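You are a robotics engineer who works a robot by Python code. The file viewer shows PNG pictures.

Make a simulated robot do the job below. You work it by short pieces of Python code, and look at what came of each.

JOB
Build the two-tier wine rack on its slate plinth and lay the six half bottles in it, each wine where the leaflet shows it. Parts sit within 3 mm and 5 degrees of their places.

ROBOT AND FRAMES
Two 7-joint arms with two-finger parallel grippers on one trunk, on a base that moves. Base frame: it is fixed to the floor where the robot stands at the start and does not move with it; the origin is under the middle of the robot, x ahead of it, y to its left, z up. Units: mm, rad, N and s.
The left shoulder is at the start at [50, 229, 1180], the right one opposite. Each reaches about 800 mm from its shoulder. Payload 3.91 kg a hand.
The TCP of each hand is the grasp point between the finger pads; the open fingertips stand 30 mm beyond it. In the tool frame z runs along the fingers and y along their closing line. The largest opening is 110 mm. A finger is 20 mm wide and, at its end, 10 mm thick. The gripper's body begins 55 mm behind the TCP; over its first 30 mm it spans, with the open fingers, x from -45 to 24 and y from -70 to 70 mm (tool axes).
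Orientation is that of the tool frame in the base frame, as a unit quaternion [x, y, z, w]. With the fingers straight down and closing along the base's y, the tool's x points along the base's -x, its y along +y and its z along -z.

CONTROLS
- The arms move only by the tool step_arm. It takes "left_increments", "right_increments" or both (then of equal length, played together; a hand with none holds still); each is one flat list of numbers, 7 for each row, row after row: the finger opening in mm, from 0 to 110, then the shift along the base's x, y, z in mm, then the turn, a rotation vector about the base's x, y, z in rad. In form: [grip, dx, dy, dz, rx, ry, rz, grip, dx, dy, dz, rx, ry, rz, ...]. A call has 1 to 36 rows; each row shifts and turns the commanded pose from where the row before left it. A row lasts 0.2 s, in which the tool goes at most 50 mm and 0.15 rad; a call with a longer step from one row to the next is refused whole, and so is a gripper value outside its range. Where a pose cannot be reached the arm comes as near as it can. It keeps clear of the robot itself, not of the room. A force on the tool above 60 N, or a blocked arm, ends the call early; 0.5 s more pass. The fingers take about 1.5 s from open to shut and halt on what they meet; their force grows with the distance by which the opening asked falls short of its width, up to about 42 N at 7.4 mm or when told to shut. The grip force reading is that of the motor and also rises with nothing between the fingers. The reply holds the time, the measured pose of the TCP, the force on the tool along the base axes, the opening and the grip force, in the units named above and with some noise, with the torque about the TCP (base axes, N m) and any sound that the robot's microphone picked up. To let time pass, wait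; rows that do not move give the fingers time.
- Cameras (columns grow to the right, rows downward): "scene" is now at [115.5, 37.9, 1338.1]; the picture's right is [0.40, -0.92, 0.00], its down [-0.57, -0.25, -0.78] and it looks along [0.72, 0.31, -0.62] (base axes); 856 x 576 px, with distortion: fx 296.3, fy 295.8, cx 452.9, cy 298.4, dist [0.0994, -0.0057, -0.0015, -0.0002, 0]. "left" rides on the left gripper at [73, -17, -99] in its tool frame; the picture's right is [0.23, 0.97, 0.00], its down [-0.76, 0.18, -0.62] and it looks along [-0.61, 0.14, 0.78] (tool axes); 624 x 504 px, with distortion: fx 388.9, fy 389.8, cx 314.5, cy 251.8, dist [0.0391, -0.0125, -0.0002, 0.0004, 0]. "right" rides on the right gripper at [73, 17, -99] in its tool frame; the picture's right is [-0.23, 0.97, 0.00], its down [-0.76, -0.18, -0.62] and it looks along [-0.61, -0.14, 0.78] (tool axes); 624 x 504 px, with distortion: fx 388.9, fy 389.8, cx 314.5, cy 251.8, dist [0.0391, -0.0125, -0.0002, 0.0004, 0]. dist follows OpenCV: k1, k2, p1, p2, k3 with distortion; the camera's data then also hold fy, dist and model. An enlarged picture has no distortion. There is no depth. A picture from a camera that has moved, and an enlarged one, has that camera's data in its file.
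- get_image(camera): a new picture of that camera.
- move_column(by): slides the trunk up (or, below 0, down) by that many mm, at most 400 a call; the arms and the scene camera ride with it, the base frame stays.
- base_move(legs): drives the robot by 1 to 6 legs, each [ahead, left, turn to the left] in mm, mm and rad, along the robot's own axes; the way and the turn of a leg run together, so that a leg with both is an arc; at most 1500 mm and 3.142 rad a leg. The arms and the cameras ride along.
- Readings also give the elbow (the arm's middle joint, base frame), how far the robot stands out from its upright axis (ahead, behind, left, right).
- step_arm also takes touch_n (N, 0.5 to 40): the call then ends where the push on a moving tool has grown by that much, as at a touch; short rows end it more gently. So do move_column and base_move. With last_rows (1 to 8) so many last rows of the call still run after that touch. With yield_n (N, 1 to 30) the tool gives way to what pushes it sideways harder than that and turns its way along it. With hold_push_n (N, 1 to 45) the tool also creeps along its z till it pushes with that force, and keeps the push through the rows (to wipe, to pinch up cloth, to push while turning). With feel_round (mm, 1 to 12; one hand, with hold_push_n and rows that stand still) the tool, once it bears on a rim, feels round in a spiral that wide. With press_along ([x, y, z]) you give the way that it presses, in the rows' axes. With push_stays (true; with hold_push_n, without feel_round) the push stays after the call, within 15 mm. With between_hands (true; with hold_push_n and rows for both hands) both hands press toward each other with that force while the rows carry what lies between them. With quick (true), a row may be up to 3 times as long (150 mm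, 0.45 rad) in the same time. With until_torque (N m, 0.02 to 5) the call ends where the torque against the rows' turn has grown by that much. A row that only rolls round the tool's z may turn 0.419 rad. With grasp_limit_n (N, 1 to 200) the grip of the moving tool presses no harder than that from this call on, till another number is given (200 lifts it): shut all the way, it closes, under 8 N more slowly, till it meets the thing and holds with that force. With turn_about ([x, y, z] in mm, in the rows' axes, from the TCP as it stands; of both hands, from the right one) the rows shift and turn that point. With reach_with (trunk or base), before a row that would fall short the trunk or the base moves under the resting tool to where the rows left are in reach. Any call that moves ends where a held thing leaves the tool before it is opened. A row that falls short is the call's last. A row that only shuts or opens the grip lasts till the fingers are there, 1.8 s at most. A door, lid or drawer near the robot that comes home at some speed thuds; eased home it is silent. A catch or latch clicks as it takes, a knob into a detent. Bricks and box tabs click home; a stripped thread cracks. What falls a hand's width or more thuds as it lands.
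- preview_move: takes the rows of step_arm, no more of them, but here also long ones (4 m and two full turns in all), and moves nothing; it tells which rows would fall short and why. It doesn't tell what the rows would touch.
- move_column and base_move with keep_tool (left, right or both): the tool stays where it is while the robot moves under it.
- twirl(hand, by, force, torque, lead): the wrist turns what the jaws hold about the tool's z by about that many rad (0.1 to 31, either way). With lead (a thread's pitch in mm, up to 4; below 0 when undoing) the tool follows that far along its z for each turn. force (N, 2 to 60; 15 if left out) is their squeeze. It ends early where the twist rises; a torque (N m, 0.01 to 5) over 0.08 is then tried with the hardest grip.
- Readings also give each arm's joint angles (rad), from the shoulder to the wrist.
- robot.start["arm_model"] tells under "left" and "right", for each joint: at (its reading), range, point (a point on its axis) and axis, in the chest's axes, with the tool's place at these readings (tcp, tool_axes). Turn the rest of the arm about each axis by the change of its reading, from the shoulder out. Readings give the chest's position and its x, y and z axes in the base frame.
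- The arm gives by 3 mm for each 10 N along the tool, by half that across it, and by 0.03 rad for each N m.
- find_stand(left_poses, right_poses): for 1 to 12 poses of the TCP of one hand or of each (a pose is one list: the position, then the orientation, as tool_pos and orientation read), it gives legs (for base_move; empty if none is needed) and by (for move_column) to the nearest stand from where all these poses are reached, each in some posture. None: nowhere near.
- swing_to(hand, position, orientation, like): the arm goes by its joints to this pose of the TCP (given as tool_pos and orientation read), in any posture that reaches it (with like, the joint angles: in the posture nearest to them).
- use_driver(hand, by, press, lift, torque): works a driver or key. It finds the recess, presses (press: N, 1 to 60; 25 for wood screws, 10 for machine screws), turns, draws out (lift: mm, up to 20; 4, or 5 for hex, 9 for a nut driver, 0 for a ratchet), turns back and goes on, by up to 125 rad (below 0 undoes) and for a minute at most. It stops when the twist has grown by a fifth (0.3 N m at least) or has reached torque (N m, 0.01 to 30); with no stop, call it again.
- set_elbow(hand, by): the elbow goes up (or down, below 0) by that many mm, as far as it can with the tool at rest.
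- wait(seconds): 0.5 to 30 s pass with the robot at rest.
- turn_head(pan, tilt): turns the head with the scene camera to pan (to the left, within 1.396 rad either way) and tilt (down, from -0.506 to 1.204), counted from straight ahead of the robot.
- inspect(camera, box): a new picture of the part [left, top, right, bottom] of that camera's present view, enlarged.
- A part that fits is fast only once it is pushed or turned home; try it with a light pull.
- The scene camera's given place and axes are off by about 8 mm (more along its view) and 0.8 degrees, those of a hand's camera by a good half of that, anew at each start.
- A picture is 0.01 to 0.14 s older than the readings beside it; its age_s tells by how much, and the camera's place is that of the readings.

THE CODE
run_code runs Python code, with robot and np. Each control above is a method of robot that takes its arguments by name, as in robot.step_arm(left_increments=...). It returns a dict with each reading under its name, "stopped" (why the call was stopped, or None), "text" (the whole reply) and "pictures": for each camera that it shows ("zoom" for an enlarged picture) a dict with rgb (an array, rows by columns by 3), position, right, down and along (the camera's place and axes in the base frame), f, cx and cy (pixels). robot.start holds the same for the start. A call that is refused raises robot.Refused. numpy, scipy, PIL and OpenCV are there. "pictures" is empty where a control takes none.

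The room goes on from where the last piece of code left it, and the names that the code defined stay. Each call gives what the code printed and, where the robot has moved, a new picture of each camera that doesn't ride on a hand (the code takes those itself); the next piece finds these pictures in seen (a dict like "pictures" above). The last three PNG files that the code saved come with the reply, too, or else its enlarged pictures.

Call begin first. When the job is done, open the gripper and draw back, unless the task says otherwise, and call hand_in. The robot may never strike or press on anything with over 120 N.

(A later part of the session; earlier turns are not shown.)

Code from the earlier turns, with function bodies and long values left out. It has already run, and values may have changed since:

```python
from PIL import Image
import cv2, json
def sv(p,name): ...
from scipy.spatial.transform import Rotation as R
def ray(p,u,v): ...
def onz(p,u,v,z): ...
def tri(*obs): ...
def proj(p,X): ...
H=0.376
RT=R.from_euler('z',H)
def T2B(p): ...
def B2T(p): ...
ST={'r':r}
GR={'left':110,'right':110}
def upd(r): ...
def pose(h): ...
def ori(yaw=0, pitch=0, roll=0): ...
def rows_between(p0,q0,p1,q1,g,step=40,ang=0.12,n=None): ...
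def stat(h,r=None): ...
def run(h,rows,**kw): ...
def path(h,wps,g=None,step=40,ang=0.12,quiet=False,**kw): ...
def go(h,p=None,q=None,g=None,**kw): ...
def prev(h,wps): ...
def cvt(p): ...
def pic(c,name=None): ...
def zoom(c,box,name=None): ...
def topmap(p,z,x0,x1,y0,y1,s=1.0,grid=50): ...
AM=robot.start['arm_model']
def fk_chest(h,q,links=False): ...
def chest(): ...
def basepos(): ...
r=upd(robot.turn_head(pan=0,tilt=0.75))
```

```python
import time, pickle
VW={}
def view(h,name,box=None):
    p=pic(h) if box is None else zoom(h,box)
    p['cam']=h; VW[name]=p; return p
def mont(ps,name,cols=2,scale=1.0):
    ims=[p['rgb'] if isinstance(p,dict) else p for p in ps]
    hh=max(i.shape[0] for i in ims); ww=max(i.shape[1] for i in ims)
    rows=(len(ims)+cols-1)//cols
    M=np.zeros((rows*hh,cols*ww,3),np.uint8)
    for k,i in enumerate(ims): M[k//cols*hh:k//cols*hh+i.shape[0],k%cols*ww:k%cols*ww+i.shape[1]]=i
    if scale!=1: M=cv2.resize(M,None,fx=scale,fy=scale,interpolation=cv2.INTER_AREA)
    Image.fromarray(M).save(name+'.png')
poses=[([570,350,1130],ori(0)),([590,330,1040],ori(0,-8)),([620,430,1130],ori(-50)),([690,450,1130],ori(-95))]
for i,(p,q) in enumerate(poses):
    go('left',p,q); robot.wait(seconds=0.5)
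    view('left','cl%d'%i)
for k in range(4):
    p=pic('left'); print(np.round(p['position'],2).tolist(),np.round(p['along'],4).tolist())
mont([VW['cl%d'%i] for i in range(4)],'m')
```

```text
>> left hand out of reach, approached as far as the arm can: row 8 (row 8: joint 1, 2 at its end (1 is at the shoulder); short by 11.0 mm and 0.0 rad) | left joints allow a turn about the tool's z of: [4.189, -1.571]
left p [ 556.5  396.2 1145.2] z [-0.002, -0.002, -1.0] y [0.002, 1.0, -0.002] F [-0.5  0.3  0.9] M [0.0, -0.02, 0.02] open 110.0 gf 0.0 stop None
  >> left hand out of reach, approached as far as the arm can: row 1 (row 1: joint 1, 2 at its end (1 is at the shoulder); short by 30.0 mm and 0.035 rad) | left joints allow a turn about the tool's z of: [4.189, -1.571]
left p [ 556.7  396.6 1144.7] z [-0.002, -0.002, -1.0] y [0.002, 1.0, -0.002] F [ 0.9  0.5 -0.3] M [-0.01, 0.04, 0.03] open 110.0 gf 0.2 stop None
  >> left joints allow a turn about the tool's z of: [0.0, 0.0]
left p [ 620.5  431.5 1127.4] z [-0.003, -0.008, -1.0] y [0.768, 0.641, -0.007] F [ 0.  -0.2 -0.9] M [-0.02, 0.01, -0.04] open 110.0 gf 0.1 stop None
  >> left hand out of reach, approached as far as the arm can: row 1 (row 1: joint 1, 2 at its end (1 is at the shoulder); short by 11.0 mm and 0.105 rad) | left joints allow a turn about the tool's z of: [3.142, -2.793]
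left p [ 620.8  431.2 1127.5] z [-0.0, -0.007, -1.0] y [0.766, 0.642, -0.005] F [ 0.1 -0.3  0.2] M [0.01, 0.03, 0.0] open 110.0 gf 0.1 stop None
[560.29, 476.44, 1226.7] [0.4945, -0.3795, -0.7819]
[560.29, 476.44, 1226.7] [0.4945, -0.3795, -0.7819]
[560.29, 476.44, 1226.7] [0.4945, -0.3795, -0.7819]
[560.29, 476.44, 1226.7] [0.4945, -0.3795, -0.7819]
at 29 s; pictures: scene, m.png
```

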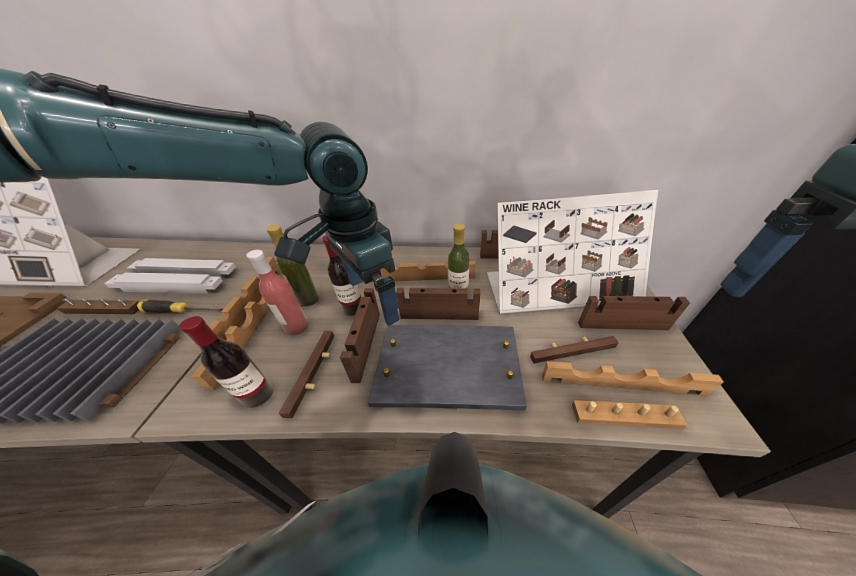

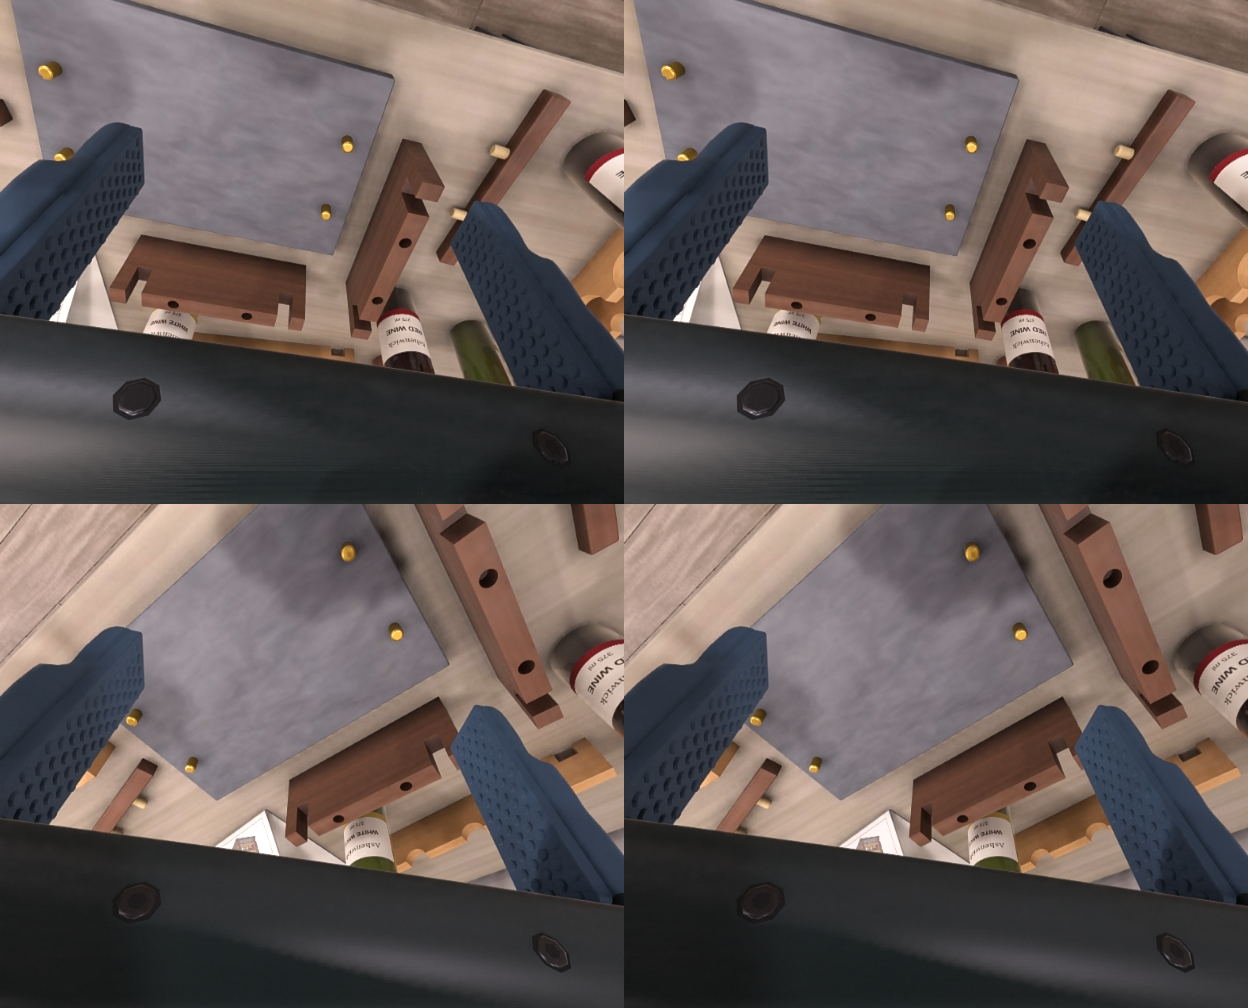

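```python
from scipy.optimize import least_squares
RNG={h:np.array(AM[h]['range']) for h in AM}
AX={h:np.array(AM[h]['axis'])/np.linalg.norm(AM[h]['axis'],axis=1)[:,None] for h in AM}
PT={h:np.array(AM[h]['point']) for h in AM}
def rod(a,t):
    K=np.array([[0,-a[2],a[1]],[a[2],0,-a[0]],[-a[1],a[0],0]]); return np.eye(3)+np.sin(t)*K+(1-np.cos(t))*K@K
def fkj(h,q):
    m=AM[h]; Rm=np.eye(3); t=np.zeros(3); pts=np.zeros((7,3)); axs=np.zeros((7,3))
    for i in range(7):
        p=PT[h][i]; pts[i]=Rm@p+t; axs[i]=Rm@AX[h][i]
        Ri=rod(AX[h][i],q[i]-m['at'][i]); t=Rm@(p-Ri@p)+t; Rm=Rm@Ri
    P=Rm@np.array(m['tcp'])+t; M=Rm@np.array(m['tool_axes']).T
    J=np.vstack([np.cross(axs,P-pts).T,axs.T*300])
    return P,M,pts,J
def ik(h,p,q,q0,ch=None,center=True,it=60):
    c,C=ch or chest(); Pd=C.T@(np.array(p,float)-c); Md=C.T@q.as_matrix()
    lo,hi=RNG[h].T; x=np.array(q0,float)
    for k in range(it):
        P,M,pts,J=fkj(h,x)
        e=np.r_[Pd-P,300*R.from_matrix(Md@M.T).as_rotvec()]
        Ji=J.T@np.linalg.inv(J@J.T+np.eye(6)*100)
        dx=Ji@e
        if center and k<it-10:
            g=np.exp(-(x-lo)/0.25)-np.exp(-(hi-x)/0.25)
            dx+=(np.eye(7)-Ji@J)@g*0.4
        s=np.abs(dx).max()
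        if s>0.4: dx*=0.4/s
        x=np.clip(x+dx,lo,hi)
    P,M,pts,J=fkj(h,x)
    e=np.r_[Pd-P,300*R.from_matrix(Md@M.T).as_rotvec()]
    return x,np.linalg.norm(e),np.minimum(x-lo,hi-x).min(),c+C@pts[3]
rs=np.random.RandomState(0)
def iks(h,p,q,n=24,ch=None,show=True):
    lo,hi=RNG[h].T; out=[]
    for k in range(n):
        x,e,m,el=ik(h,p,q,lo+(hi-lo)*rs.rand(7),ch)
        if e<2 and not any(np.abs(x-o[0]).max()<0.35 for o in out): out.append((x,m,el))
    out.sort(key=lambda o:-o[1])
    if show:
        for x,m,el in out: print('  ',np.round(x,2).tolist(),'margin %.2f'%m,'elbow',el)
    return out
print(ST['r']['left_joint angles'],chest()[0])
t=time.time()
for p,q in [([620,430,1130],ori(0)),([680,440,950],ori(0)),([680,300,950],ori(-90))]:
    print('L',p); iks('left',p,q)
for p,q in [([620,200,1130],ori(0)),([680,160,950],ori(0))]:
    print('R',p); iks('right',p,q)
print(time.time()-t)
```

```text
[-1.173, 2.557, 1.159, 1.738, 1.878, -1.34, 0.178] [ 157.6  293.9 1283.2]
L [620, 430, 1130]
   [1.84, 0.62, -1.8, 1.74, -1.37, 1.46, -2.05] margin 0.55 elbow [ 464.5  685.7 1348.7]
   [1.83, 0.62, -1.79, 1.74, 1.76, -1.47, 1.09] margin 0.53 elbow [ 464.8  686.3 1345.5]
L [680, 440, 950]
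   [1.4, 0.49, -1.76, 1.36, -1.67, 1.27, -2.24] margin 0.74 elbow [ 486.1  651.2 1230.5]
   [1.38, 0.49, -1.74, 1.36, 1.46, -1.28, 0.9] margin 0.72 elbow [ 485.2  651.8 1227.2]
   [0.93, 0.41, -1.0, 1.36, 0.94, -1.68, 0.74] margin 0.32 elbow [ 448.3  630.4 1118. ]
L [680, 300, 950]
   [1.37, 0.11, -1.74, 1.1, 1.48, -1.31, -0.55] margin 0.51 elbow [ 511.7  536.4 1218.5]
   [1.17, 0.11, -1.38, 1.1, 1.15, -1.51, -0.6] margin 0.49 elbow [ 495.5  535.9 1165.7]
   [1.25, 0.12, -1.53, 1.1, -1.85, 1.43, 2.57] margin 0.43 elbow [ 503.3  538.5 1187.3]
R [620, 200, 1130]
   [1.85, 0.49, -1.82, 1.68, 1.81, -1.43, 1.15] margin 0.58 elbow [ 480.1  -63.7 1357. ]
   [1.84, 0.49, -1.81, 1.68, -1.34, 1.44, -1.99] margin 0.57 elbow [ 480.4  -64.  1355.2]
R [680, 160, 950]
   [1.41, 0.45, -1.79, 1.34, -1.65, 1.26, -2.23] margin 0.75 elbow [ 490.   -53.4 1233.8]
   [1.39, 0.45, -1.76, 1.34, 1.47, -1.28, 0.91] margin 0.73 elbow [ 488.6  -54.5 1228.4]
   [1.11, 0.44, -1.29, 1.34, 1.15, -1.54, 0.84] margin 0.47 elbow [ 466.9  -51.4 1158.8]
   [0.87, 0.32, -0.87, 1.34, 0.82, -1.75, 0.7] margin 0.25 elbow [ 442.5  -20.  1099.2]
3.150524854660034
at 29 s; pictures: none, as the robot has not moved
```

```python
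def swing(h,p,q,like=None):
    kw={} if like is None else {'like':[float(x) for x in like]}
    r=upd(robot.swing_to(hand=h,position=[float(x) for x in T2B(p)],orientation=[float(x) for x in (RT*q).as_quat()],**kw))
    stat(h); print('  j',r[h+'_joint angles'],'elbow',B2T(r[h+'_elbow'])); return r
GOOD=[1.8,0.6,-1.8,1.7,1.7,-1.45,1.05]
go('left',[560,540,1240],ori(0))
x,e,m,el=ik('left',[560,540,1240],ori(0),GOOD); print(x,e,m,el)
swing('left',[560,540,1240],ori(0),x)
x,e,m,el=ik('right',[520,0,1240],ori(0),GOOD); print(x,e,m,el)
swing('right',[520,0,1240],ori(0),x)
```

```text
>> left joints allow a turn about the tool's z of: [3.84, -2.269]
left p [ 558.5  540.8 1242.3] z [0.002, -0.0, -1.0] y [-0.002, 1.0, -0.0] F [-0.3 -0.3 -1.1] M [-0.0, 0.02, -0.02] open 110.0 gf 0.1 stop None
[ 2.2  1.  -1.9  1.9  2.  -1.7  0.9] 9.253799700060606e-14 0.34087683287886716 [ 366.1  766.9 1393.4]
left p [ 561.   539.2 1240.5] z [0.004, 0.001, -1.0] y [-0.0, 1.0, 0.001] F [0.8 0.9 0. ] M [-0.0, 0.04, 0.02] open 110.0 gf 0.0 stop None
  j [2.147, 0.97, -1.789, 1.92, 1.958, -1.707, 0.944] elbow [ 371.6  769.9 1383.6]
[ 2.3  1.2 -1.9  2.   2.  -1.8  0.9] 2.539397701212137e-13 0.2467365738238676 [ 316.2 -211.6 1365.7]
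right p [ 519.7    0.1 1240.5] z [0.006, 0.001, -1.0] y [0.004, 1.0, 0.001] F [ 0.2 -0.7  0.1] M [0.01, -0.01, 0.0] open 110.0 gf 0.1 stop None
  j [2.201, 1.175, -1.789, 2.044, 1.95, -1.782, 0.883] elbow [ 318.6 -213.3 1360.6]
at 43 s; pictures: scene
```

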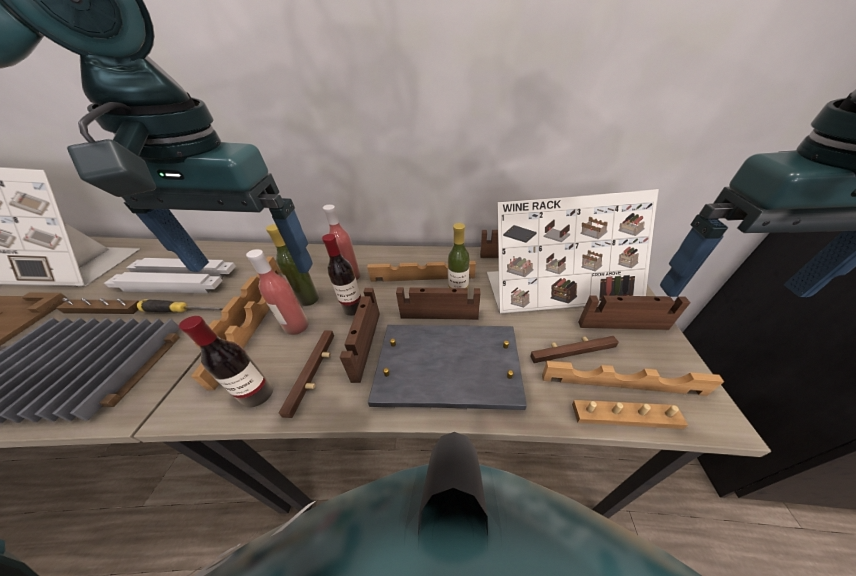

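```python
poses=[([560,330,1150],ori(0)),([590,330,1020],ori(0,-15)),([640,440,1130],ori(-50,-8)),([700,480,1140],ori(-95)),([780,380,1150],ori(-140,-10)),([590,230,1120],ori(45,-5))]
for i,(p,q) in enumerate(poses):
    go('left',p,q); robot.wait(seconds=0.5)
    view('left','cl%d'%(i+4))
go('left',[520,600,1240],ori(0))
mont([VW['cl%d'%i] for i in range(4,10)],'m')
```

```text
>> left joints allow a turn about the tool's z of: [4.363, -2.094]
left p [ 559.8  330.4 1147.7] z [0.001, 0.004, -1.0] y [-0.004, 1.0, 0.004] F [ 0.2 -0.5 -0.4] M [-0.01, 0.03, 0.01] open 110.0 gf 0.0 stop None
  >> left joints allow a turn about the tool's z of: [4.014, -2.269]
left p [ 589.5  333.1 1021. ] z [-0.259, -0.002, -0.966] y [0.006, 1.0, -0.004] F [-0.8  0.2 -0.9] M [-0.01, -0.05, -0.01] open 110.0 gf 0.0 stop None
  >> left joints allow a turn about the tool's z of: [3.142, -3.142]
left p [ 638.9  437.  1130.6] z [-0.098, 0.107, -0.989] y [0.764, 0.645, -0.006] F [ 0.4  0.9 -1.1] M [0.0, 0.01, 0.01] open 110.0 gf 0.0 stop None
  >> left joints allow a turn about the tool's z of: [2.094, -4.014]
left p [ 702.9  479.7 1137.4] z [0.005, -0.009, -1.0] y [0.995, -0.095, 0.006] F [-0.6  0.   0.2] M [0.01, -0.0, 0.0] open 110.0 gf 0.1 stop None
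  >> left joints allow a turn about the tool's z of: [1.222, -4.712]
left p [ 778.   380.8 1152.3] z [0.13, 0.12, -0.984] y [0.648, -0.762, -0.008] F [ 0.2 -0.2  0.4] M [-0.02, -0.0, 0.03] open 110.0 gf 0.0 stop None
  >> left hand out of reach, approached as far as the arm can: row 15 (row 15: joint 7 at its end (1 is at the shoulder); short by 4.0 mm and 0.052 rad) | left joints allow a turn about the tool's z of: [0.0, -5.934]
left p [ 674.4  295.6 1133.8] z [0.103, -0.086, -0.991] y [-0.847, -0.53, -0.042] F [ 0.   0.1 -0.1] M [-0.03, 0.03, 0.0] open 110.0 gf 0.0 stop None
  >> left hand out of reach, approached as far as the arm can: row 1 (row 1: joint 7 at its end (1 is at the shoulder); short by 20.0 mm and 0.122 rad) | left joints allow a turn about the tool's z of: [0.0, -5.934]
left p [ 674.7  295.8 1134.1] z [0.103, -0.086, -0.991] y [-0.847, -0.53, -0.042] F [-0.7  0.5 -0.4] M [0.01, -0.0, 0.03] open 110.0 gf 0.0 stop None
at 59 s; pictures: scene, m.png
```

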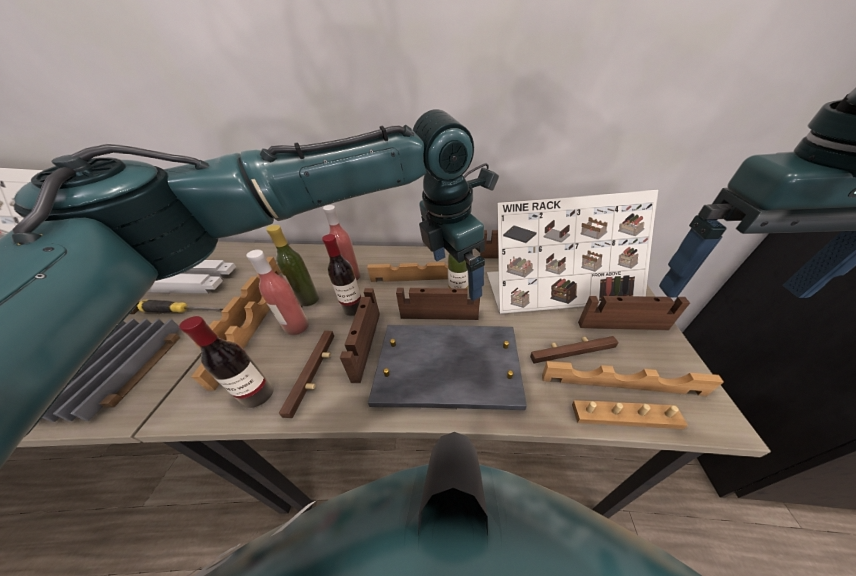

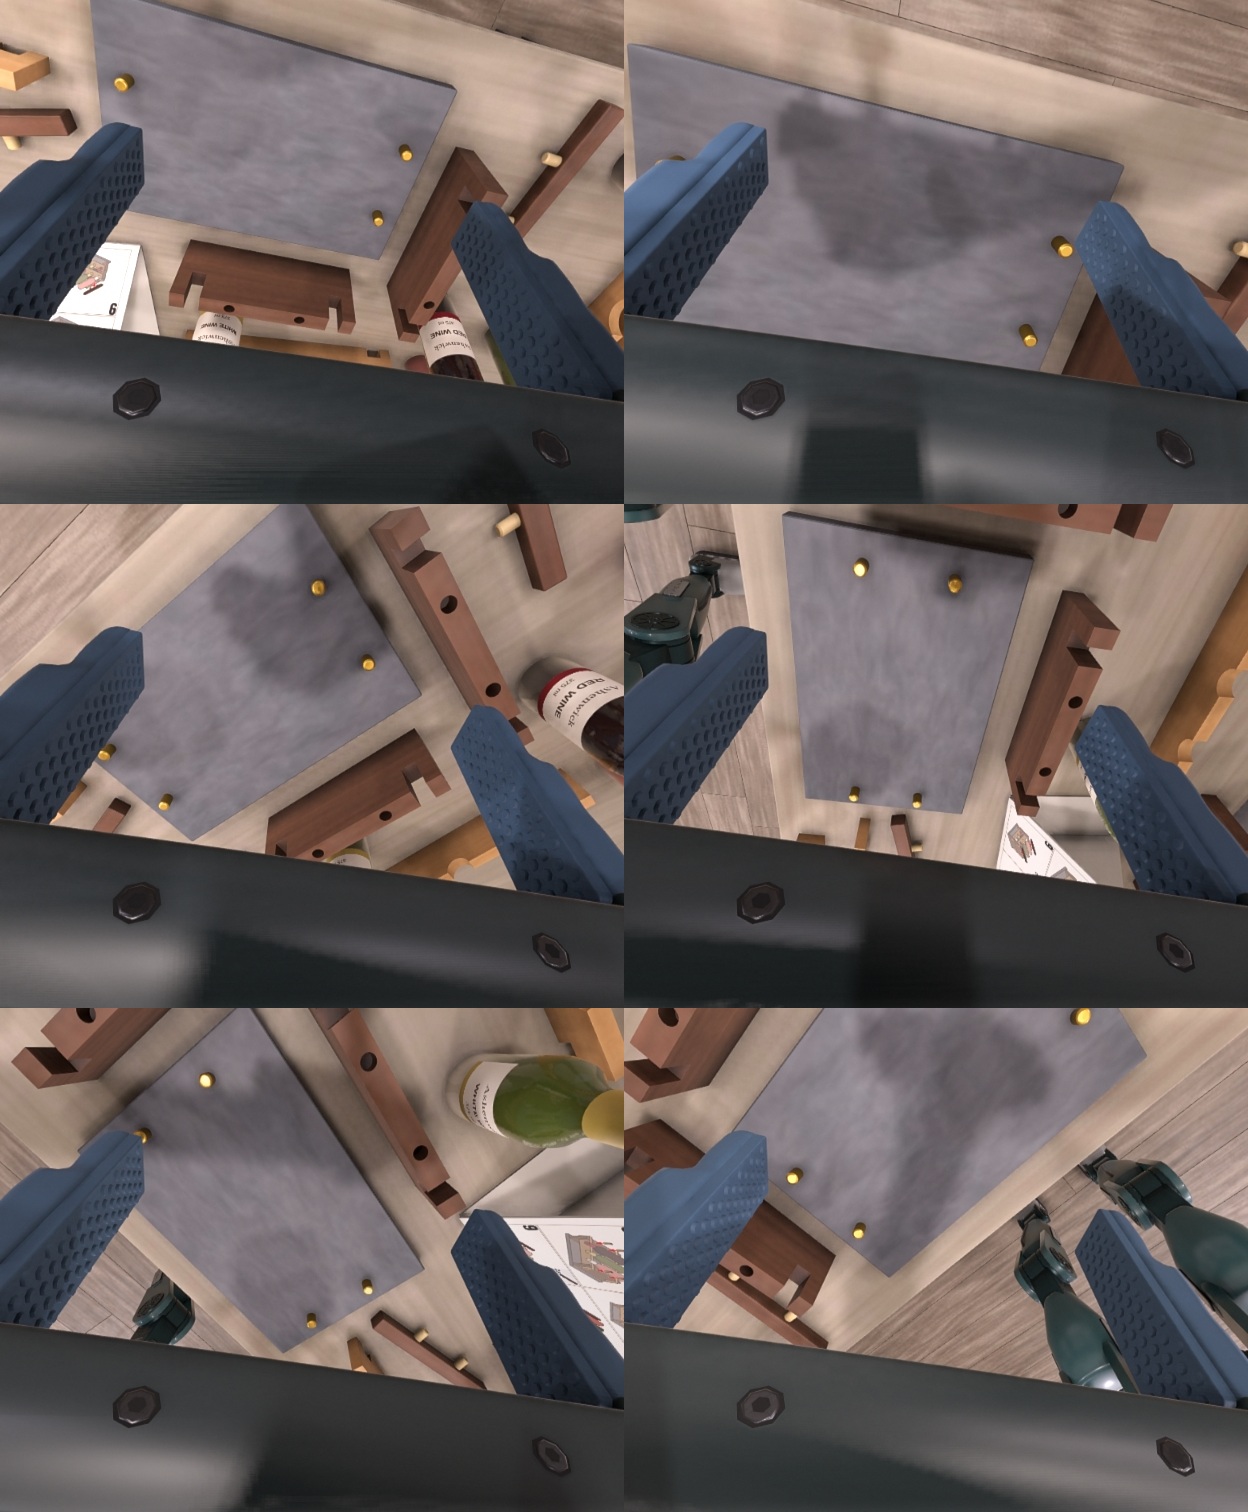

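```python
path('left',[([660,330,1160],ori(-150)),([620,330,1160],ori(-60)),([600,230,1130],ori(40,-5))])
robot.wait(seconds=0.5); view('left','cl10')
path('left',[([560,400,1200],ori(0)),([500,640,1240],ori(0))])
poses=[([560,280,1150],ori(0)),([590,260,1020],ori(0,-15)),([640,170,1130],ori(50,-8)),([690,130,1150],ori(85)),([620,200,1160],ori(0,-10)),([640,380,1140],ori(-50,-5)),([700,440,1140],ori(-90,-5))]
for i,(p,q) in enumerate(poses):
    r=go('right',p,q); robot.wait(seconds=0.5)
    view('right','cr%d'%(i))
path('right',[([600,200,1200],ori(0)),([500,-20,1240],ori(0))])
mont([VW['cr%d'%i] for i in range(7)]+[VW['cl10']],'m')
```

```text
>> left joints allow a turn about the tool's z of: [4.189, -1.745]
  >> left joints allow a turn about the tool's z of: [4.887, -1.047]
left p [ 596.6  229.3 1130.5] z [-0.062, -0.055, -0.997] y [-0.648, 0.762, -0.002] F [-0.6 -0.4  0. ] M [-0.02, -0.01, 0.0] open 110.0 gf 0.0 stop None
  >> left joints allow a turn about the tool's z of: [3.665, -2.094]
left p [ 498.   639.5 1240.3] z [0.007, -0.003, -1.0] y [0.002, 1.0, -0.003] F [-0.   0.5  0.1] M [-0.01, 0.01, -0.01] open 110.0 gf 0.0 stop None
  >> right joints allow a turn about the tool's z of: [2.094, -4.363]
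right p [ 560.   282.7 1150.2] z [-0.002, -0.002, -1.0] y [0.002, 1.0, -0.002] F [-0.7  0.7 -0.1] M [0.02, 0.01, 0.01] open 110.0 gf 0.0 stop None
  >> right joints allow a turn about the tool's z of: [2.269, -4.014]
right p [ 588.2  255.8 1020.4] z [-0.256, -0.001, -0.967] y [-0.008, 1.0, 0.001] F [ 0.4 -0.1  0.1] M [0.01, 0.02, 0.01] open 110.0 gf 0.0 stop None
  >> right joints allow a turn about the tool's z of: [3.142, -3.142]
right p [ 642.1  171.3 1130.6] z [-0.092, -0.101, -0.991] y [-0.764, 0.645, 0.005] F [-0.8  0.3  0.3] M [0.01, 0.01, -0.04] open 110.0 gf 0.0 stop None
  >> right joints allow a turn about the tool's z of: [3.665, -2.269]
right p [ 690.   130.2 1149.8] z [0.003, 0.002, -1.0] y [-0.996, 0.088, -0.003] F [ 0.1 -0.1  0.2] M [0.02, 0.01, 0.01] open 110.0 gf 0.1 stop None
  >> right joints allow a turn about the tool's z of: [2.269, -4.014]
right p [ 619.6  198.5 1161. ] z [-0.18, 0.0, -0.984] y [0.004, 1.0, -0.001] F [ 0.  -0.4 -0.9] M [0.01, 0.01, 0.01] open 110.0 gf 0.0 stop None
  >> right joints allow a turn about the tool's z of: [1.222, -5.061]
right p [ 637.7  379.4 1140.7] z [-0.05, 0.063, -0.997] y [0.764, 0.645, 0.002] F [-0.8 -0.3  0.4] M [-0.02, -0.0, 0.01] open 110.0 gf 0.0 stop None
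  >> right hand out of reach, approached as far as the arm can: row 6 (row 6: joint 2 at its end (1 is at the shoulder); short by 9.0 mm and 0.052 rad) | right joints allow a turn about the tool's z of: [0.524, -5.236]
right p [ 694.3  436.5 1138.6] z [-0.004, 0.091, -0.996] y [0.998, 0.058, 0.001] F [-0.7  0.4 -0.4] M [-0.02, -0.02, -0.01] open 110.0 gf 0.1 stop None
  >> right joints allow a turn about the tool's z of: [2.094, -3.84]
right p [ 500.2  -20.4 1240.1] z [0.0, 0.002, -1.0] y [-0.002, 1.0, 0.002] F [-0.  -0.3  0.3] M [-0.04, -0.01, 0.02] open 110.0 gf 0.0 stop None
at 94 s; pictures: scene
```

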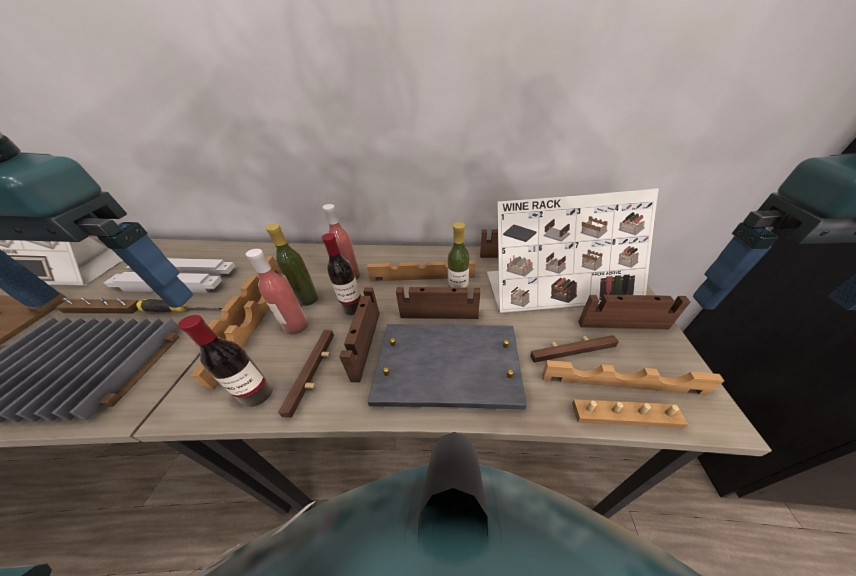

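```python
from scipy import ndimage as ndi
def pinblobs(p):
    im=p['rgb'].astype(float); r_,g_,b_=im[...,0],im[...,1],im[...,2]
    y=(np.minimum(r_,g_*1.25)-b_)/(r_+g_+b_+20)
    m=y>0.12
    lab,n=ndi.label(ndi.binary_fill_holes(m)); out=[]
    for i in range(1,n+1):
        mm=lab==i; a=mm.sum()
        if 30<a<900:
            c=ndi.center_of_mass(mm); out.append((c[1],c[0],a))
    return out
print(tri((VW['cl4'],406,153),(VW['cl7'],861-624,568-504),(VW['cl6'],318,587-504)))
print(tri((VW['cl4'],378,218),(VW['cl7'],955-624,585-504),(VW['cl6'],368,663-504)))
print(tri((VW['cl4'],123,83),(VW['cl7'],854-624,794-504),(VW['cl8'],311,1322-1008)))
print(tri((VW['cl6'],165,802-504),(VW['cl7'],917-624,800-504),(VW['cl8'],367,1287-1008)))
print('holes A',tri((VW['cl4'],299,320),(VW['cl7'],1075-624,702-504),(VW['cl8'],368,1061-1008)),tri((VW['cl4'],229,307),(VW['cl7'],1045-624,771-504),(VW['cl8'],420,1152-1008)))
print('holes B',tri((VW['cl0'],405,243),(VW['cl6'],449,604-504),(VW['cl2'],488,577-504)),tri((VW['cl0'],377,300),(VW['cl6'],493,689-504),(VW['cl2'],526,667-504)))
mont([VW['cr%d'%i] for i in range(6)],'m')
```

```text
(array([636.6, 452.8, 852. ]), [1.6, 2.1, 1.0])
(array([723.6, 451. , 851.7]), [1.0, 1.7, 0.7])
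(array([630.9, 166.3, 854.3]), [3.7, 1.9, 1.9])
(array([717.2, 165.8, 854.1]), [4.4, 2.2, 2.3])
holes A (array([846.6, 383.4, 920.6]), [3.6, 1.7, 2.7]) (array([845.7, 296. , 918.3]), [3.0, 1.0, 2.6])
holes B (array([701.3, 529. , 915.5]), [3.1, 1.0, 2.4]) (array([791.6, 528.5, 912.7]), [2.7, 1.2, 1.8])
at 94 s; pictures: m.png
```

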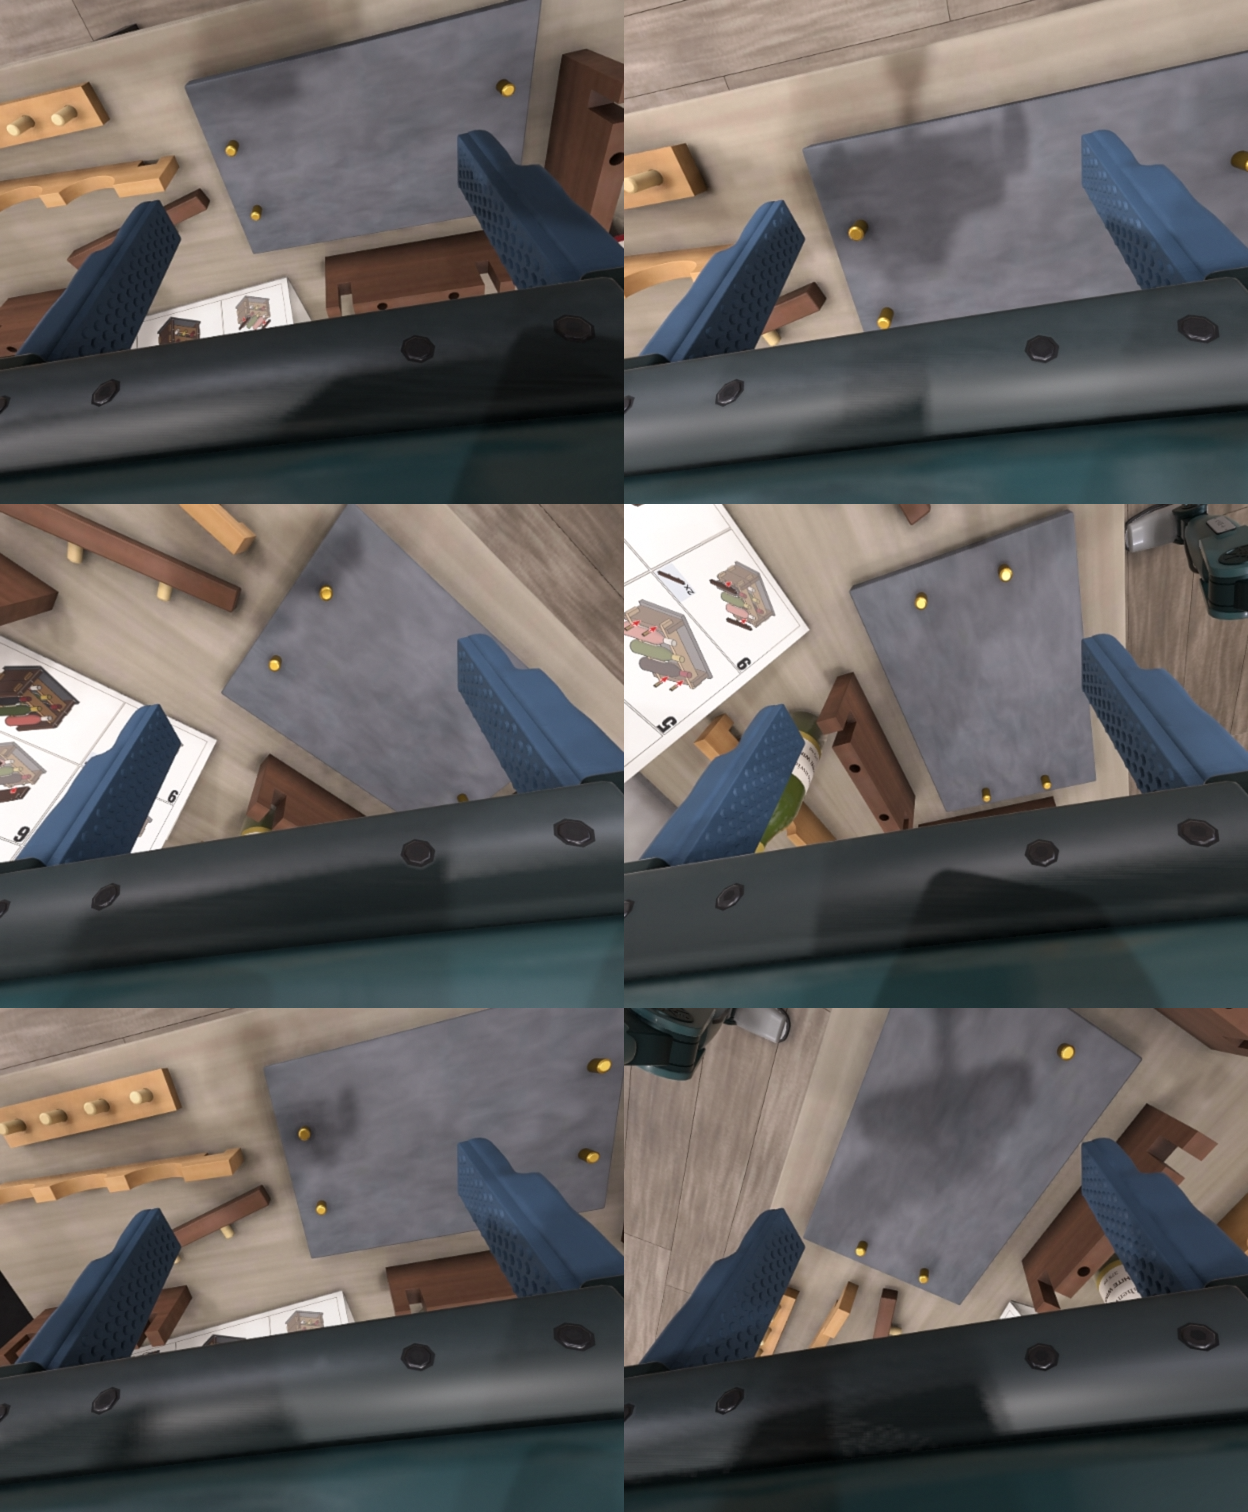

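```python
PTS={'pLF':[636.6,452.8,852],'pLB':[723.6,451,852],'pRF':[631,166.3,854],'pRB':[717.2,165.8,854],'hA1':[846.6,383.4,919],'hA2':[845.7,296,918],'hB1':[701.3,529,915],'hB2':[791.6,528.5,914]}
def refine_blob(p,u,v,kind,rad=16,up=4):
    im=p['rgb']; Hh,W=im.shape[:2]
    u0,v0=int(round(u))-rad,int(round(v))-rad
    if u0<-6 or v0<-6 or u0+2*rad>W+6 or v0+2*rad>Hh+6: return None
    pad=np.pad(im,((8,8),(8,8),(0,0)),mode='edge')
    c=pad[v0+8:v0+8+2*rad+1,u0+8:u0+8+2*rad+1].astype(np.float32)
    c=cv2.resize(c,None,fx=up,fy=up,interpolation=cv2.INTER_CUBIC)
    r_,g_,b_=c[...,0],c[...,1],c[...,2]
    if kind=='p':
        s=(np.minimum(r_,g_*1.25)-b_)/(r_+g_+b_+20); m=s>0.11
    else:
        s=r_; med=np.median(r_[rad*up//2:-rad*up//2,rad*up//2:-rad*up//2]); lo=np.percentile(r_,1); hi=np.percentile(r_,70)
        if hi-lo<35: return None
        m=s<lo+0.45*(hi-lo)
    m=ndi.binary_opening(m,iterations=3)
    lab,n=ndi.label(m)
    best=None
    for i in range(1,n+1):
        mm=(lab==i)
        if mm[0].any() or mm[-1].any() or mm[:,0].any() or mm[:,-1].any(): continue
        cs,_=cv2.findContours(mm.astype(np.uint8),cv2.RETR_EXTERNAL,cv2.CHAIN_APPROX_NONE)
        hull=cv2.convexHull(cs[0]); M=cv2.moments(hull)
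        if M['m00']<25*up*up: continue
        cx,cy=M['m10']/M['m00'],M['m01']/M['m00']
        uu,vv=u0+(cx+.5)/up-.5,v0+(cy+.5)/up-.5
        d=np.hypot(uu-u,vv-v)
        if d<9 and (best is None or d<best[3]): best=(uu,vv,M['m00']/up/up,d)
    return best
OBS=[]; crops=[]
for n,p in VW.items():
    if n in('cl1','cl3'): continue
    for k,X in PTS.items():
        if (np.array(X)-p['position'])@p['along']<50: continue
        u,v=proj(p,X)[0]
        b=refine_blob(p,u,v,k[0],rad=18)
        if b:
            OBS.append((n,k,b[0],b[1]))
            c=cv2.getRectSubPix(p['rgb'],(33,33),(b[0],b[1])); c=cv2.resize(c,(99,99),interpolation=cv2.INTER_CUBIC)
            cv2.circle(c,(49,49),1,(0,255,0),-1); cv2.putText(c,'%d %s %s'%(len(OBS)-1,n,k),(1,10),0,0.33,(255,255,255),1); crops.append(c)
mont(crops,'m',cols=10)
print(len(OBS))
```

```text
79
at 94 s; pictures: m.png
```

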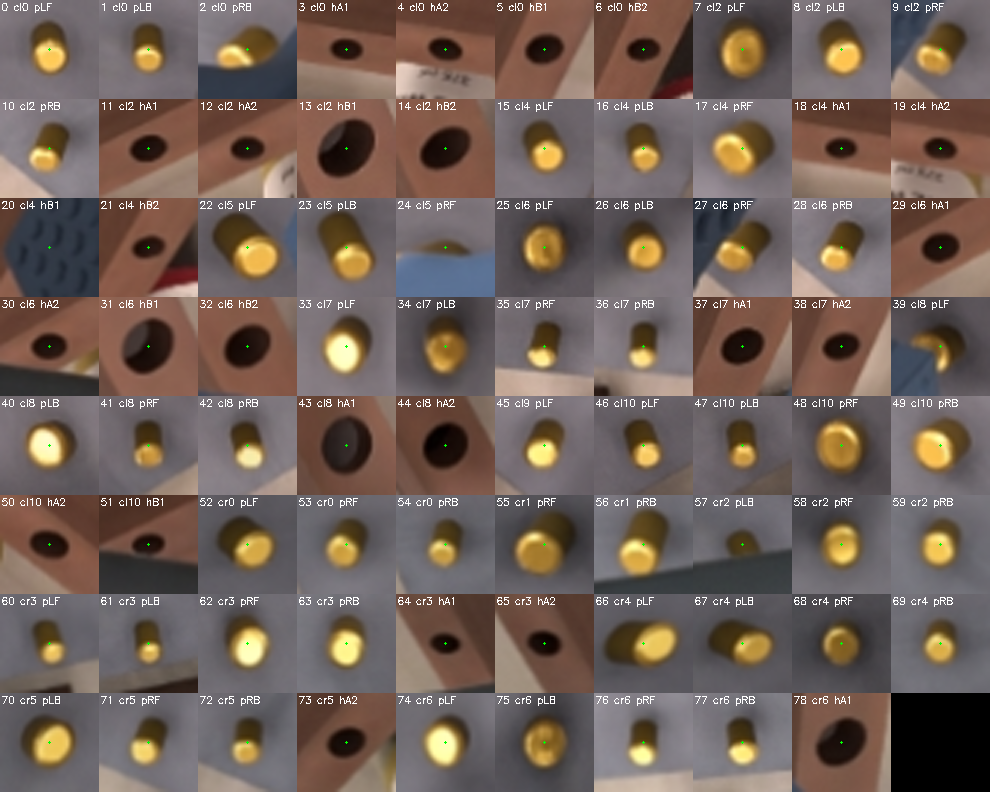

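```python
OB=[o for i,o in enumerate(OBS) if i not in (2,20,24,39,57)]
CAL={'left':np.zeros(6),'right':np.zeros(6),'scene':np.zeros(6)}
def corr(p,c=None,extra=None):
    c=CAL[p['cam']] if c is None else c
    M=np.stack([p['right'],p['down'],p['along']],1)
    U,_,Vt=np.linalg.svd(M); M=U@Vt
    q=dict(p); q['position']=p['position']+M@c[:3]
    M2=M@R.from_rotvec(c[3:6]/1000).as_matrix()
    if extra is not None:
        q['position']=q['position']+extra[:3]; M2=R.from_rotvec(extra[3:]/1000).as_matrix()@M2
    q['right'],q['down'],q['along']=M2.T
    return q
keys=list(PTS); vn=sorted(set(o[0] for o in OB))
def resid(x,perview):
    cal={'left':x[:6],'right':x[6:12]}; X=x[12:12+3*len(keys)].reshape(-1,3); ex=x[12+3*len(keys):].reshape(-1,6)
    out=[]
    cams={n:corr(VW[n],cal[VW[n]['cam']],ex[i] if perview else None) for i,n in enumerate(vn)}
    for n,k,u,v in OB: out+=list((proj(cams[n],X[keys.index(k)])[0]-[u,v])/0.3)
    out+=list(x[:3]/4)+list(x[3:6]/8)+list(x[6:9]/4)+list(x[9:12]/8)
    if perview: out+=list((ex/[.4,.4,.4,1.5,1.5,1.5]).ravel())
    return np.array(out)
for pv in (False,True):
    x0=np.r_[np.zeros(12),np.array([PTS[k] for k in keys]).ravel(),np.zeros(6*len(vn) if pv else 0)]
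    s=least_squares(resid,x0,args=(pv,),loss='soft_l1',f_scale=2)
    rr=resid(s.x,pv)[:2*len(OB)]*0.3
    print('rms px',np.sqrt((rr**2).mean()),np.abs(rr).max()); print(s.x[:6],s.x[6:12])
    for i,k in enumerate(keys): print(k,s.x[12+3*i:15+3*i])
    sd=np.sqrt(np.diag(np.linalg.inv(s.jac.T@s.jac))); print('sd',np.round(sd[:18],2).tolist())
    if pv: print(dict(zip(vn,np.round(s.x[36:].reshape(-1,6),1).tolist())))
```

```text
rms px 0.6880466829310744 2.779624903170728
[ 2.5 -1.5 15.2  2.6 -0.9 10.2] [ 11.9  -1.7   0.4  -5.1 -25.5   4.8]
pLF [641.3 451.7 849.5]
pLB [725.5 449.5 849.2]
pRF [633.8 171.7 850.1]
pRB [718.  169.5 850.2]
hA1 [844.6 380.5 916.8]
hA2 [842.8 296.6 916.9]
hB1 [703.6 525.7 915.3]
hB2 [787.5 523.8 915.9]
sd [0.73, 0.58, 0.66, 1.37, 1.67, 1.32, 0.71, 0.59, 0.69, 1.28, 1.64, 1.24, 0.21, 0.23, 0.73, 0.24, 0.21, 0.77]
rms px 0.12417853989622678 0.40718917418213607
[-0.3 -0.  11.3  1.2  7.5  2.9] [  5.7   0.3  -2.6  -7.  -10.7  -0. ]
pLF [639.8 451.1 854.6]
pLB [723.9 449.8 854.4]
pRF [635.3 170.9 854.3]
pRB [719.4 169.6 854.4]
hA1 [843.8 381.9 921.3]
hA2 [842.6 297.7 921.2]
hB1 [700.6 525.1 920.8]
hB2 [784.8 524.2 920.9]
sd [0.87, 1.14, 1.77, 1.58, 2.41, 3.01, 1.07, 1.2, 1.79, 1.83, 2.69, 3.08, 0.55, 0.58, 1.99, 0.56, 0.55, 1.99]
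{'cl0': [0.4, 0.1, -0.2, 0.7, -0.3, -0.1], 'cl10': [-0.8, -0.4, 0.2, -1.4, 2.4, -0.4], 'cl2': [0.1, -0.0, 0.3, -0.8, -1.1, 0.3], 'cl4': [0.2, -0.2, -0.1, -1.5, -0.5, -0.2], 'cl5': [-0.3, 0.6, 0.2, 3.2, 0.8, 1.6], 'cl6': [-0.1, -0.4, -1.0, -0.1, 2.3, -0.6], 'cl7': [-0.2, -0.0, 0.4, -1.6, 0.7, -0.8], 'cl8': [-0.2, 0.2, -0.0, 0.6, 0.9, -0.6], 'cl9': [-0.3, -0.1, -0.0, -0.5, 1.4, 0.8], 'cr0': [0.3, -0.0, -0.3, -0.2, -0.6, 0.2], 'cr1': [0.2, 0.4, -0.1, 1.8, -0.4, 0.9], 'cr2': [0.1, -0.1, 0.0, -0.4, -0.6, -0.1], 'cr3': [0.2, -0.2, 0.2, -0.5, -1.6, -0.9], 'cr4': [0.0, -0.0, -0.1, -0.3, -0.1, -0.9], 'cr5': [-0.0, -0.0, 0.0, -0.2, 0.0, 0.4], 'cr6': [0.2, 0.4, 0.2, 0.9, -1.1, -0.2]}
at 94 s; pictures: none, as the robot has not moved
```

```python
CAL['left']=s.x[:6].copy(); CAL['right']=s.x[6:12].copy()
NOM={'left':dict(position=np.array([73,-17,-99.]),right=np.array([.23,.97,0]),down=np.array([-.76,.18,-.62]),along=np.array([-.61,.14,.78]))}
def view(h,name=None,box=None):
    r=robot.get_image(camera=h) if box is None else robot.inspect(camera=h,box=[int(b) for b in box])
    p=cvt(r['pictures'][h if box is None else 'zoom']); p['cam']=h
    upd(r)
    p['tcp']={k:pose(k) for k in ('left','right')}
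    if name: VW[name]=p
    return p
r=robot.get_image(camera='left'); print(r.keys()); print(r['text'])
upd(robot.wait(seconds=0.5))
for h in ('left','right'):
    p=view(h); P,Q=p['tcp'][h]
    print(h,Q.inv().apply(p['position']-P),[np.round(Q.inv().apply(p[k]),4).tolist() for k in ('right','down','along')])
def draw(p,segs,col=(0,255,0),im=None,cal=True,sc=1):
    c=corr(p) if cal else p
    if im is None: im=cv2.resize(p['rgb'],None,fx=sc,fy=sc,interpolation=cv2.INTER_CUBIC) if sc!=1 else p['rgb'].copy()
    for a,b in segs:
        X=np.linspace(a,b,8)
        if ((X-c['position'])@c['along']).min()<10: continue
        uv=(proj(c,X)+.5)*sc-.5
        if np.abs(uv).max()>1e4: continue
        cv2.polylines(im,[np.round(uv*16).astype(np.int32)],False,col,1,cv2.LINE_AA,4)
    return im
def boxsegs(lo,hi):
    S=[]
    for ax in range(3):
        o=[i for i in range(3) if i!=ax]
        for a in (lo[o[0]],hi[o[0]]):
            for b in (lo[o[1]],hi[o[1]]):
                p=np.zeros(3);p[o[0]]=a;p[o[1]]=b;q=p.copy();p[ax]=lo[ax];q[ax]=hi[ax];S.append((p,q))
    return S
def xf(segs,P,Q): return [(P+Q.apply(a),P+Q.apply(b)) for a,b in segs]
ims=[]
for h in ('left','right'):
    p=view(h); P,Q=p['tcp'][h]
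    S=xf(boxsegs([-10,55,-30],[10,65,30])+boxsegs([-10,-65,-30],[10,-55,30]),P,Q)
    im=draw(p,S,sc=2); im=draw(p,S,(255,0,0),im,False,2); ims.append(im[150:800])
mont(ims,'m',cols=1)
```

```text
dict_keys(['stopped', 'text', 'taken', 'pictures'])
taken
left [  73.2  -17.5 -100. ] [[0.2243, 0.9746, -0.0008], [-0.7622, 0.175, -0.6232], [-0.6072, 0.1403, 0.782]]
right [ 74.7  15.9 -99.9] [[-0.2258, 0.9742, -0.0], [-0.7629, -0.1769, -0.6219], [-0.6058, -0.1405, 0.7832]]
at 94 s; pictures: scene, m.png
```

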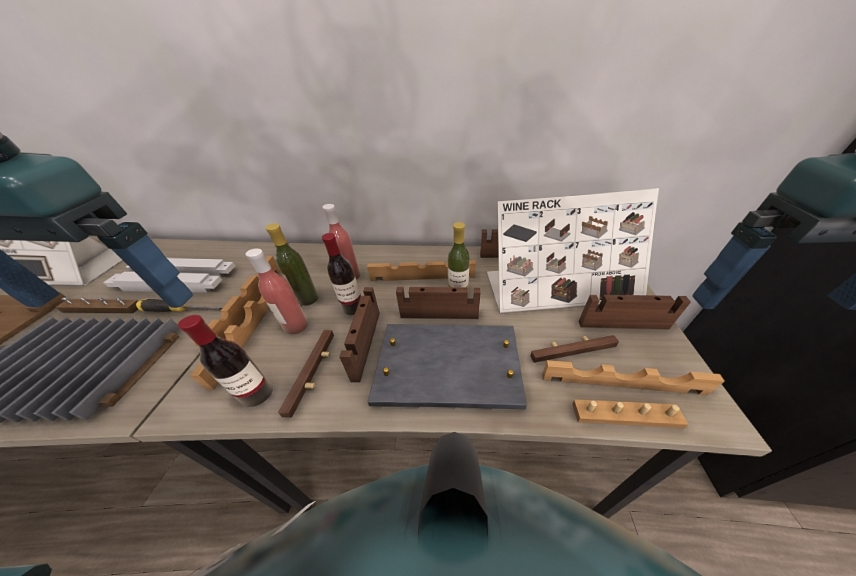

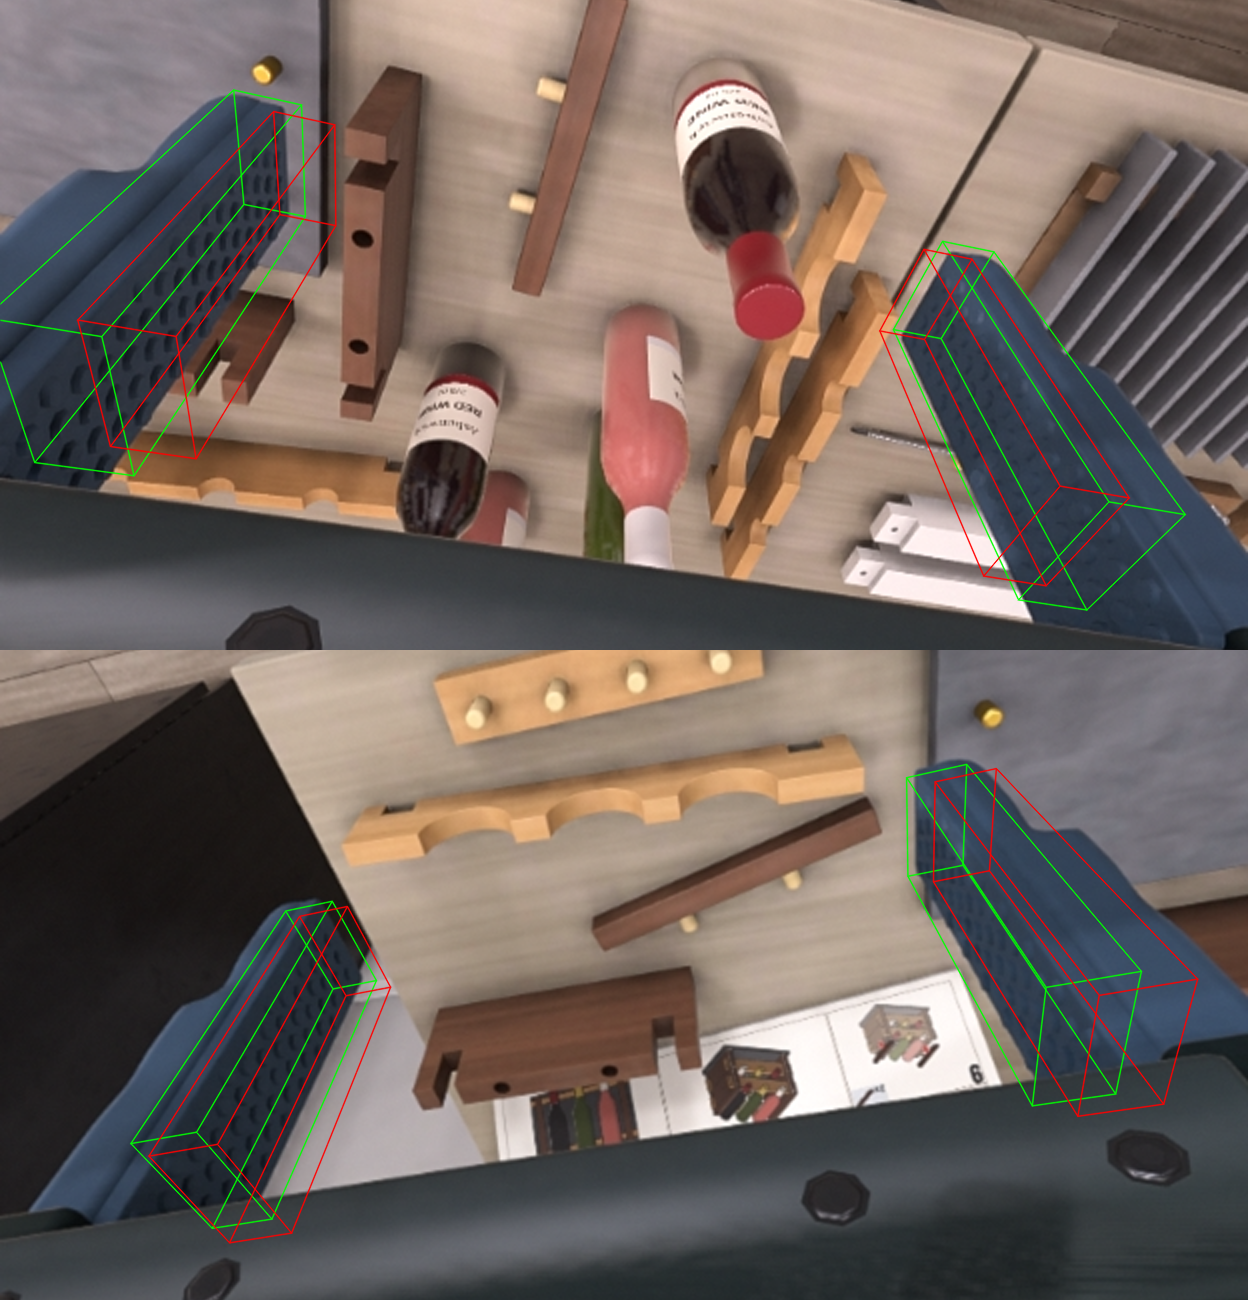

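```python
def grip(h,g,**kw):
    GR[h]=g; r=run(h,[[g,0,0,0,0,0,0]],**kw); return r
FV={}
for g in (110,70,30):
    for h in ('left','right'):
        grip(h,g); upd(robot.wait(seconds=0.5))
        p=view(h,box=[110,90,520,280]); p['open']=ST['r'][h+'_opening']; FV[h,g]=p; print(h,p['open'],p['rgb'].shape,p['f'])
for h in ('left','right'): grip(h,110)
mont([FV[h,g] for g in (110,70,30) for h in ('left','right')],'m')
```

```text
>> left joints allow a turn about the tool's z of: [3.665, -2.094]
left 110.0 (503, 624, 3) 597.7
  >> right joints allow a turn about the tool's z of: [2.094, -3.84]
right 110.0 (503, 624, 3) 597.7
  >> left joints allow a turn about the tool's z of: [3.665, -2.094]
left 69.9 (503, 624, 3) 597.7
  >> right joints allow a turn about the tool's z of: [2.094, -3.84]
right 69.8 (503, 624, 3) 597.7
  >> left joints allow a turn about the tool's z of: [3.665, -2.094]
left 29.8 (503, 624, 3) 597.7
  >> right joints allow a turn about the tool's z of: [2.094, -3.84]
right 30.1 (503, 624, 3) 597.7
  >> left joints allow a turn about the tool's z of: [3.665, -2.094]
  >> right joints allow a turn about the tool's z of: [2.094, -3.84]
at 104 s; pictures: scene, m.png
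```

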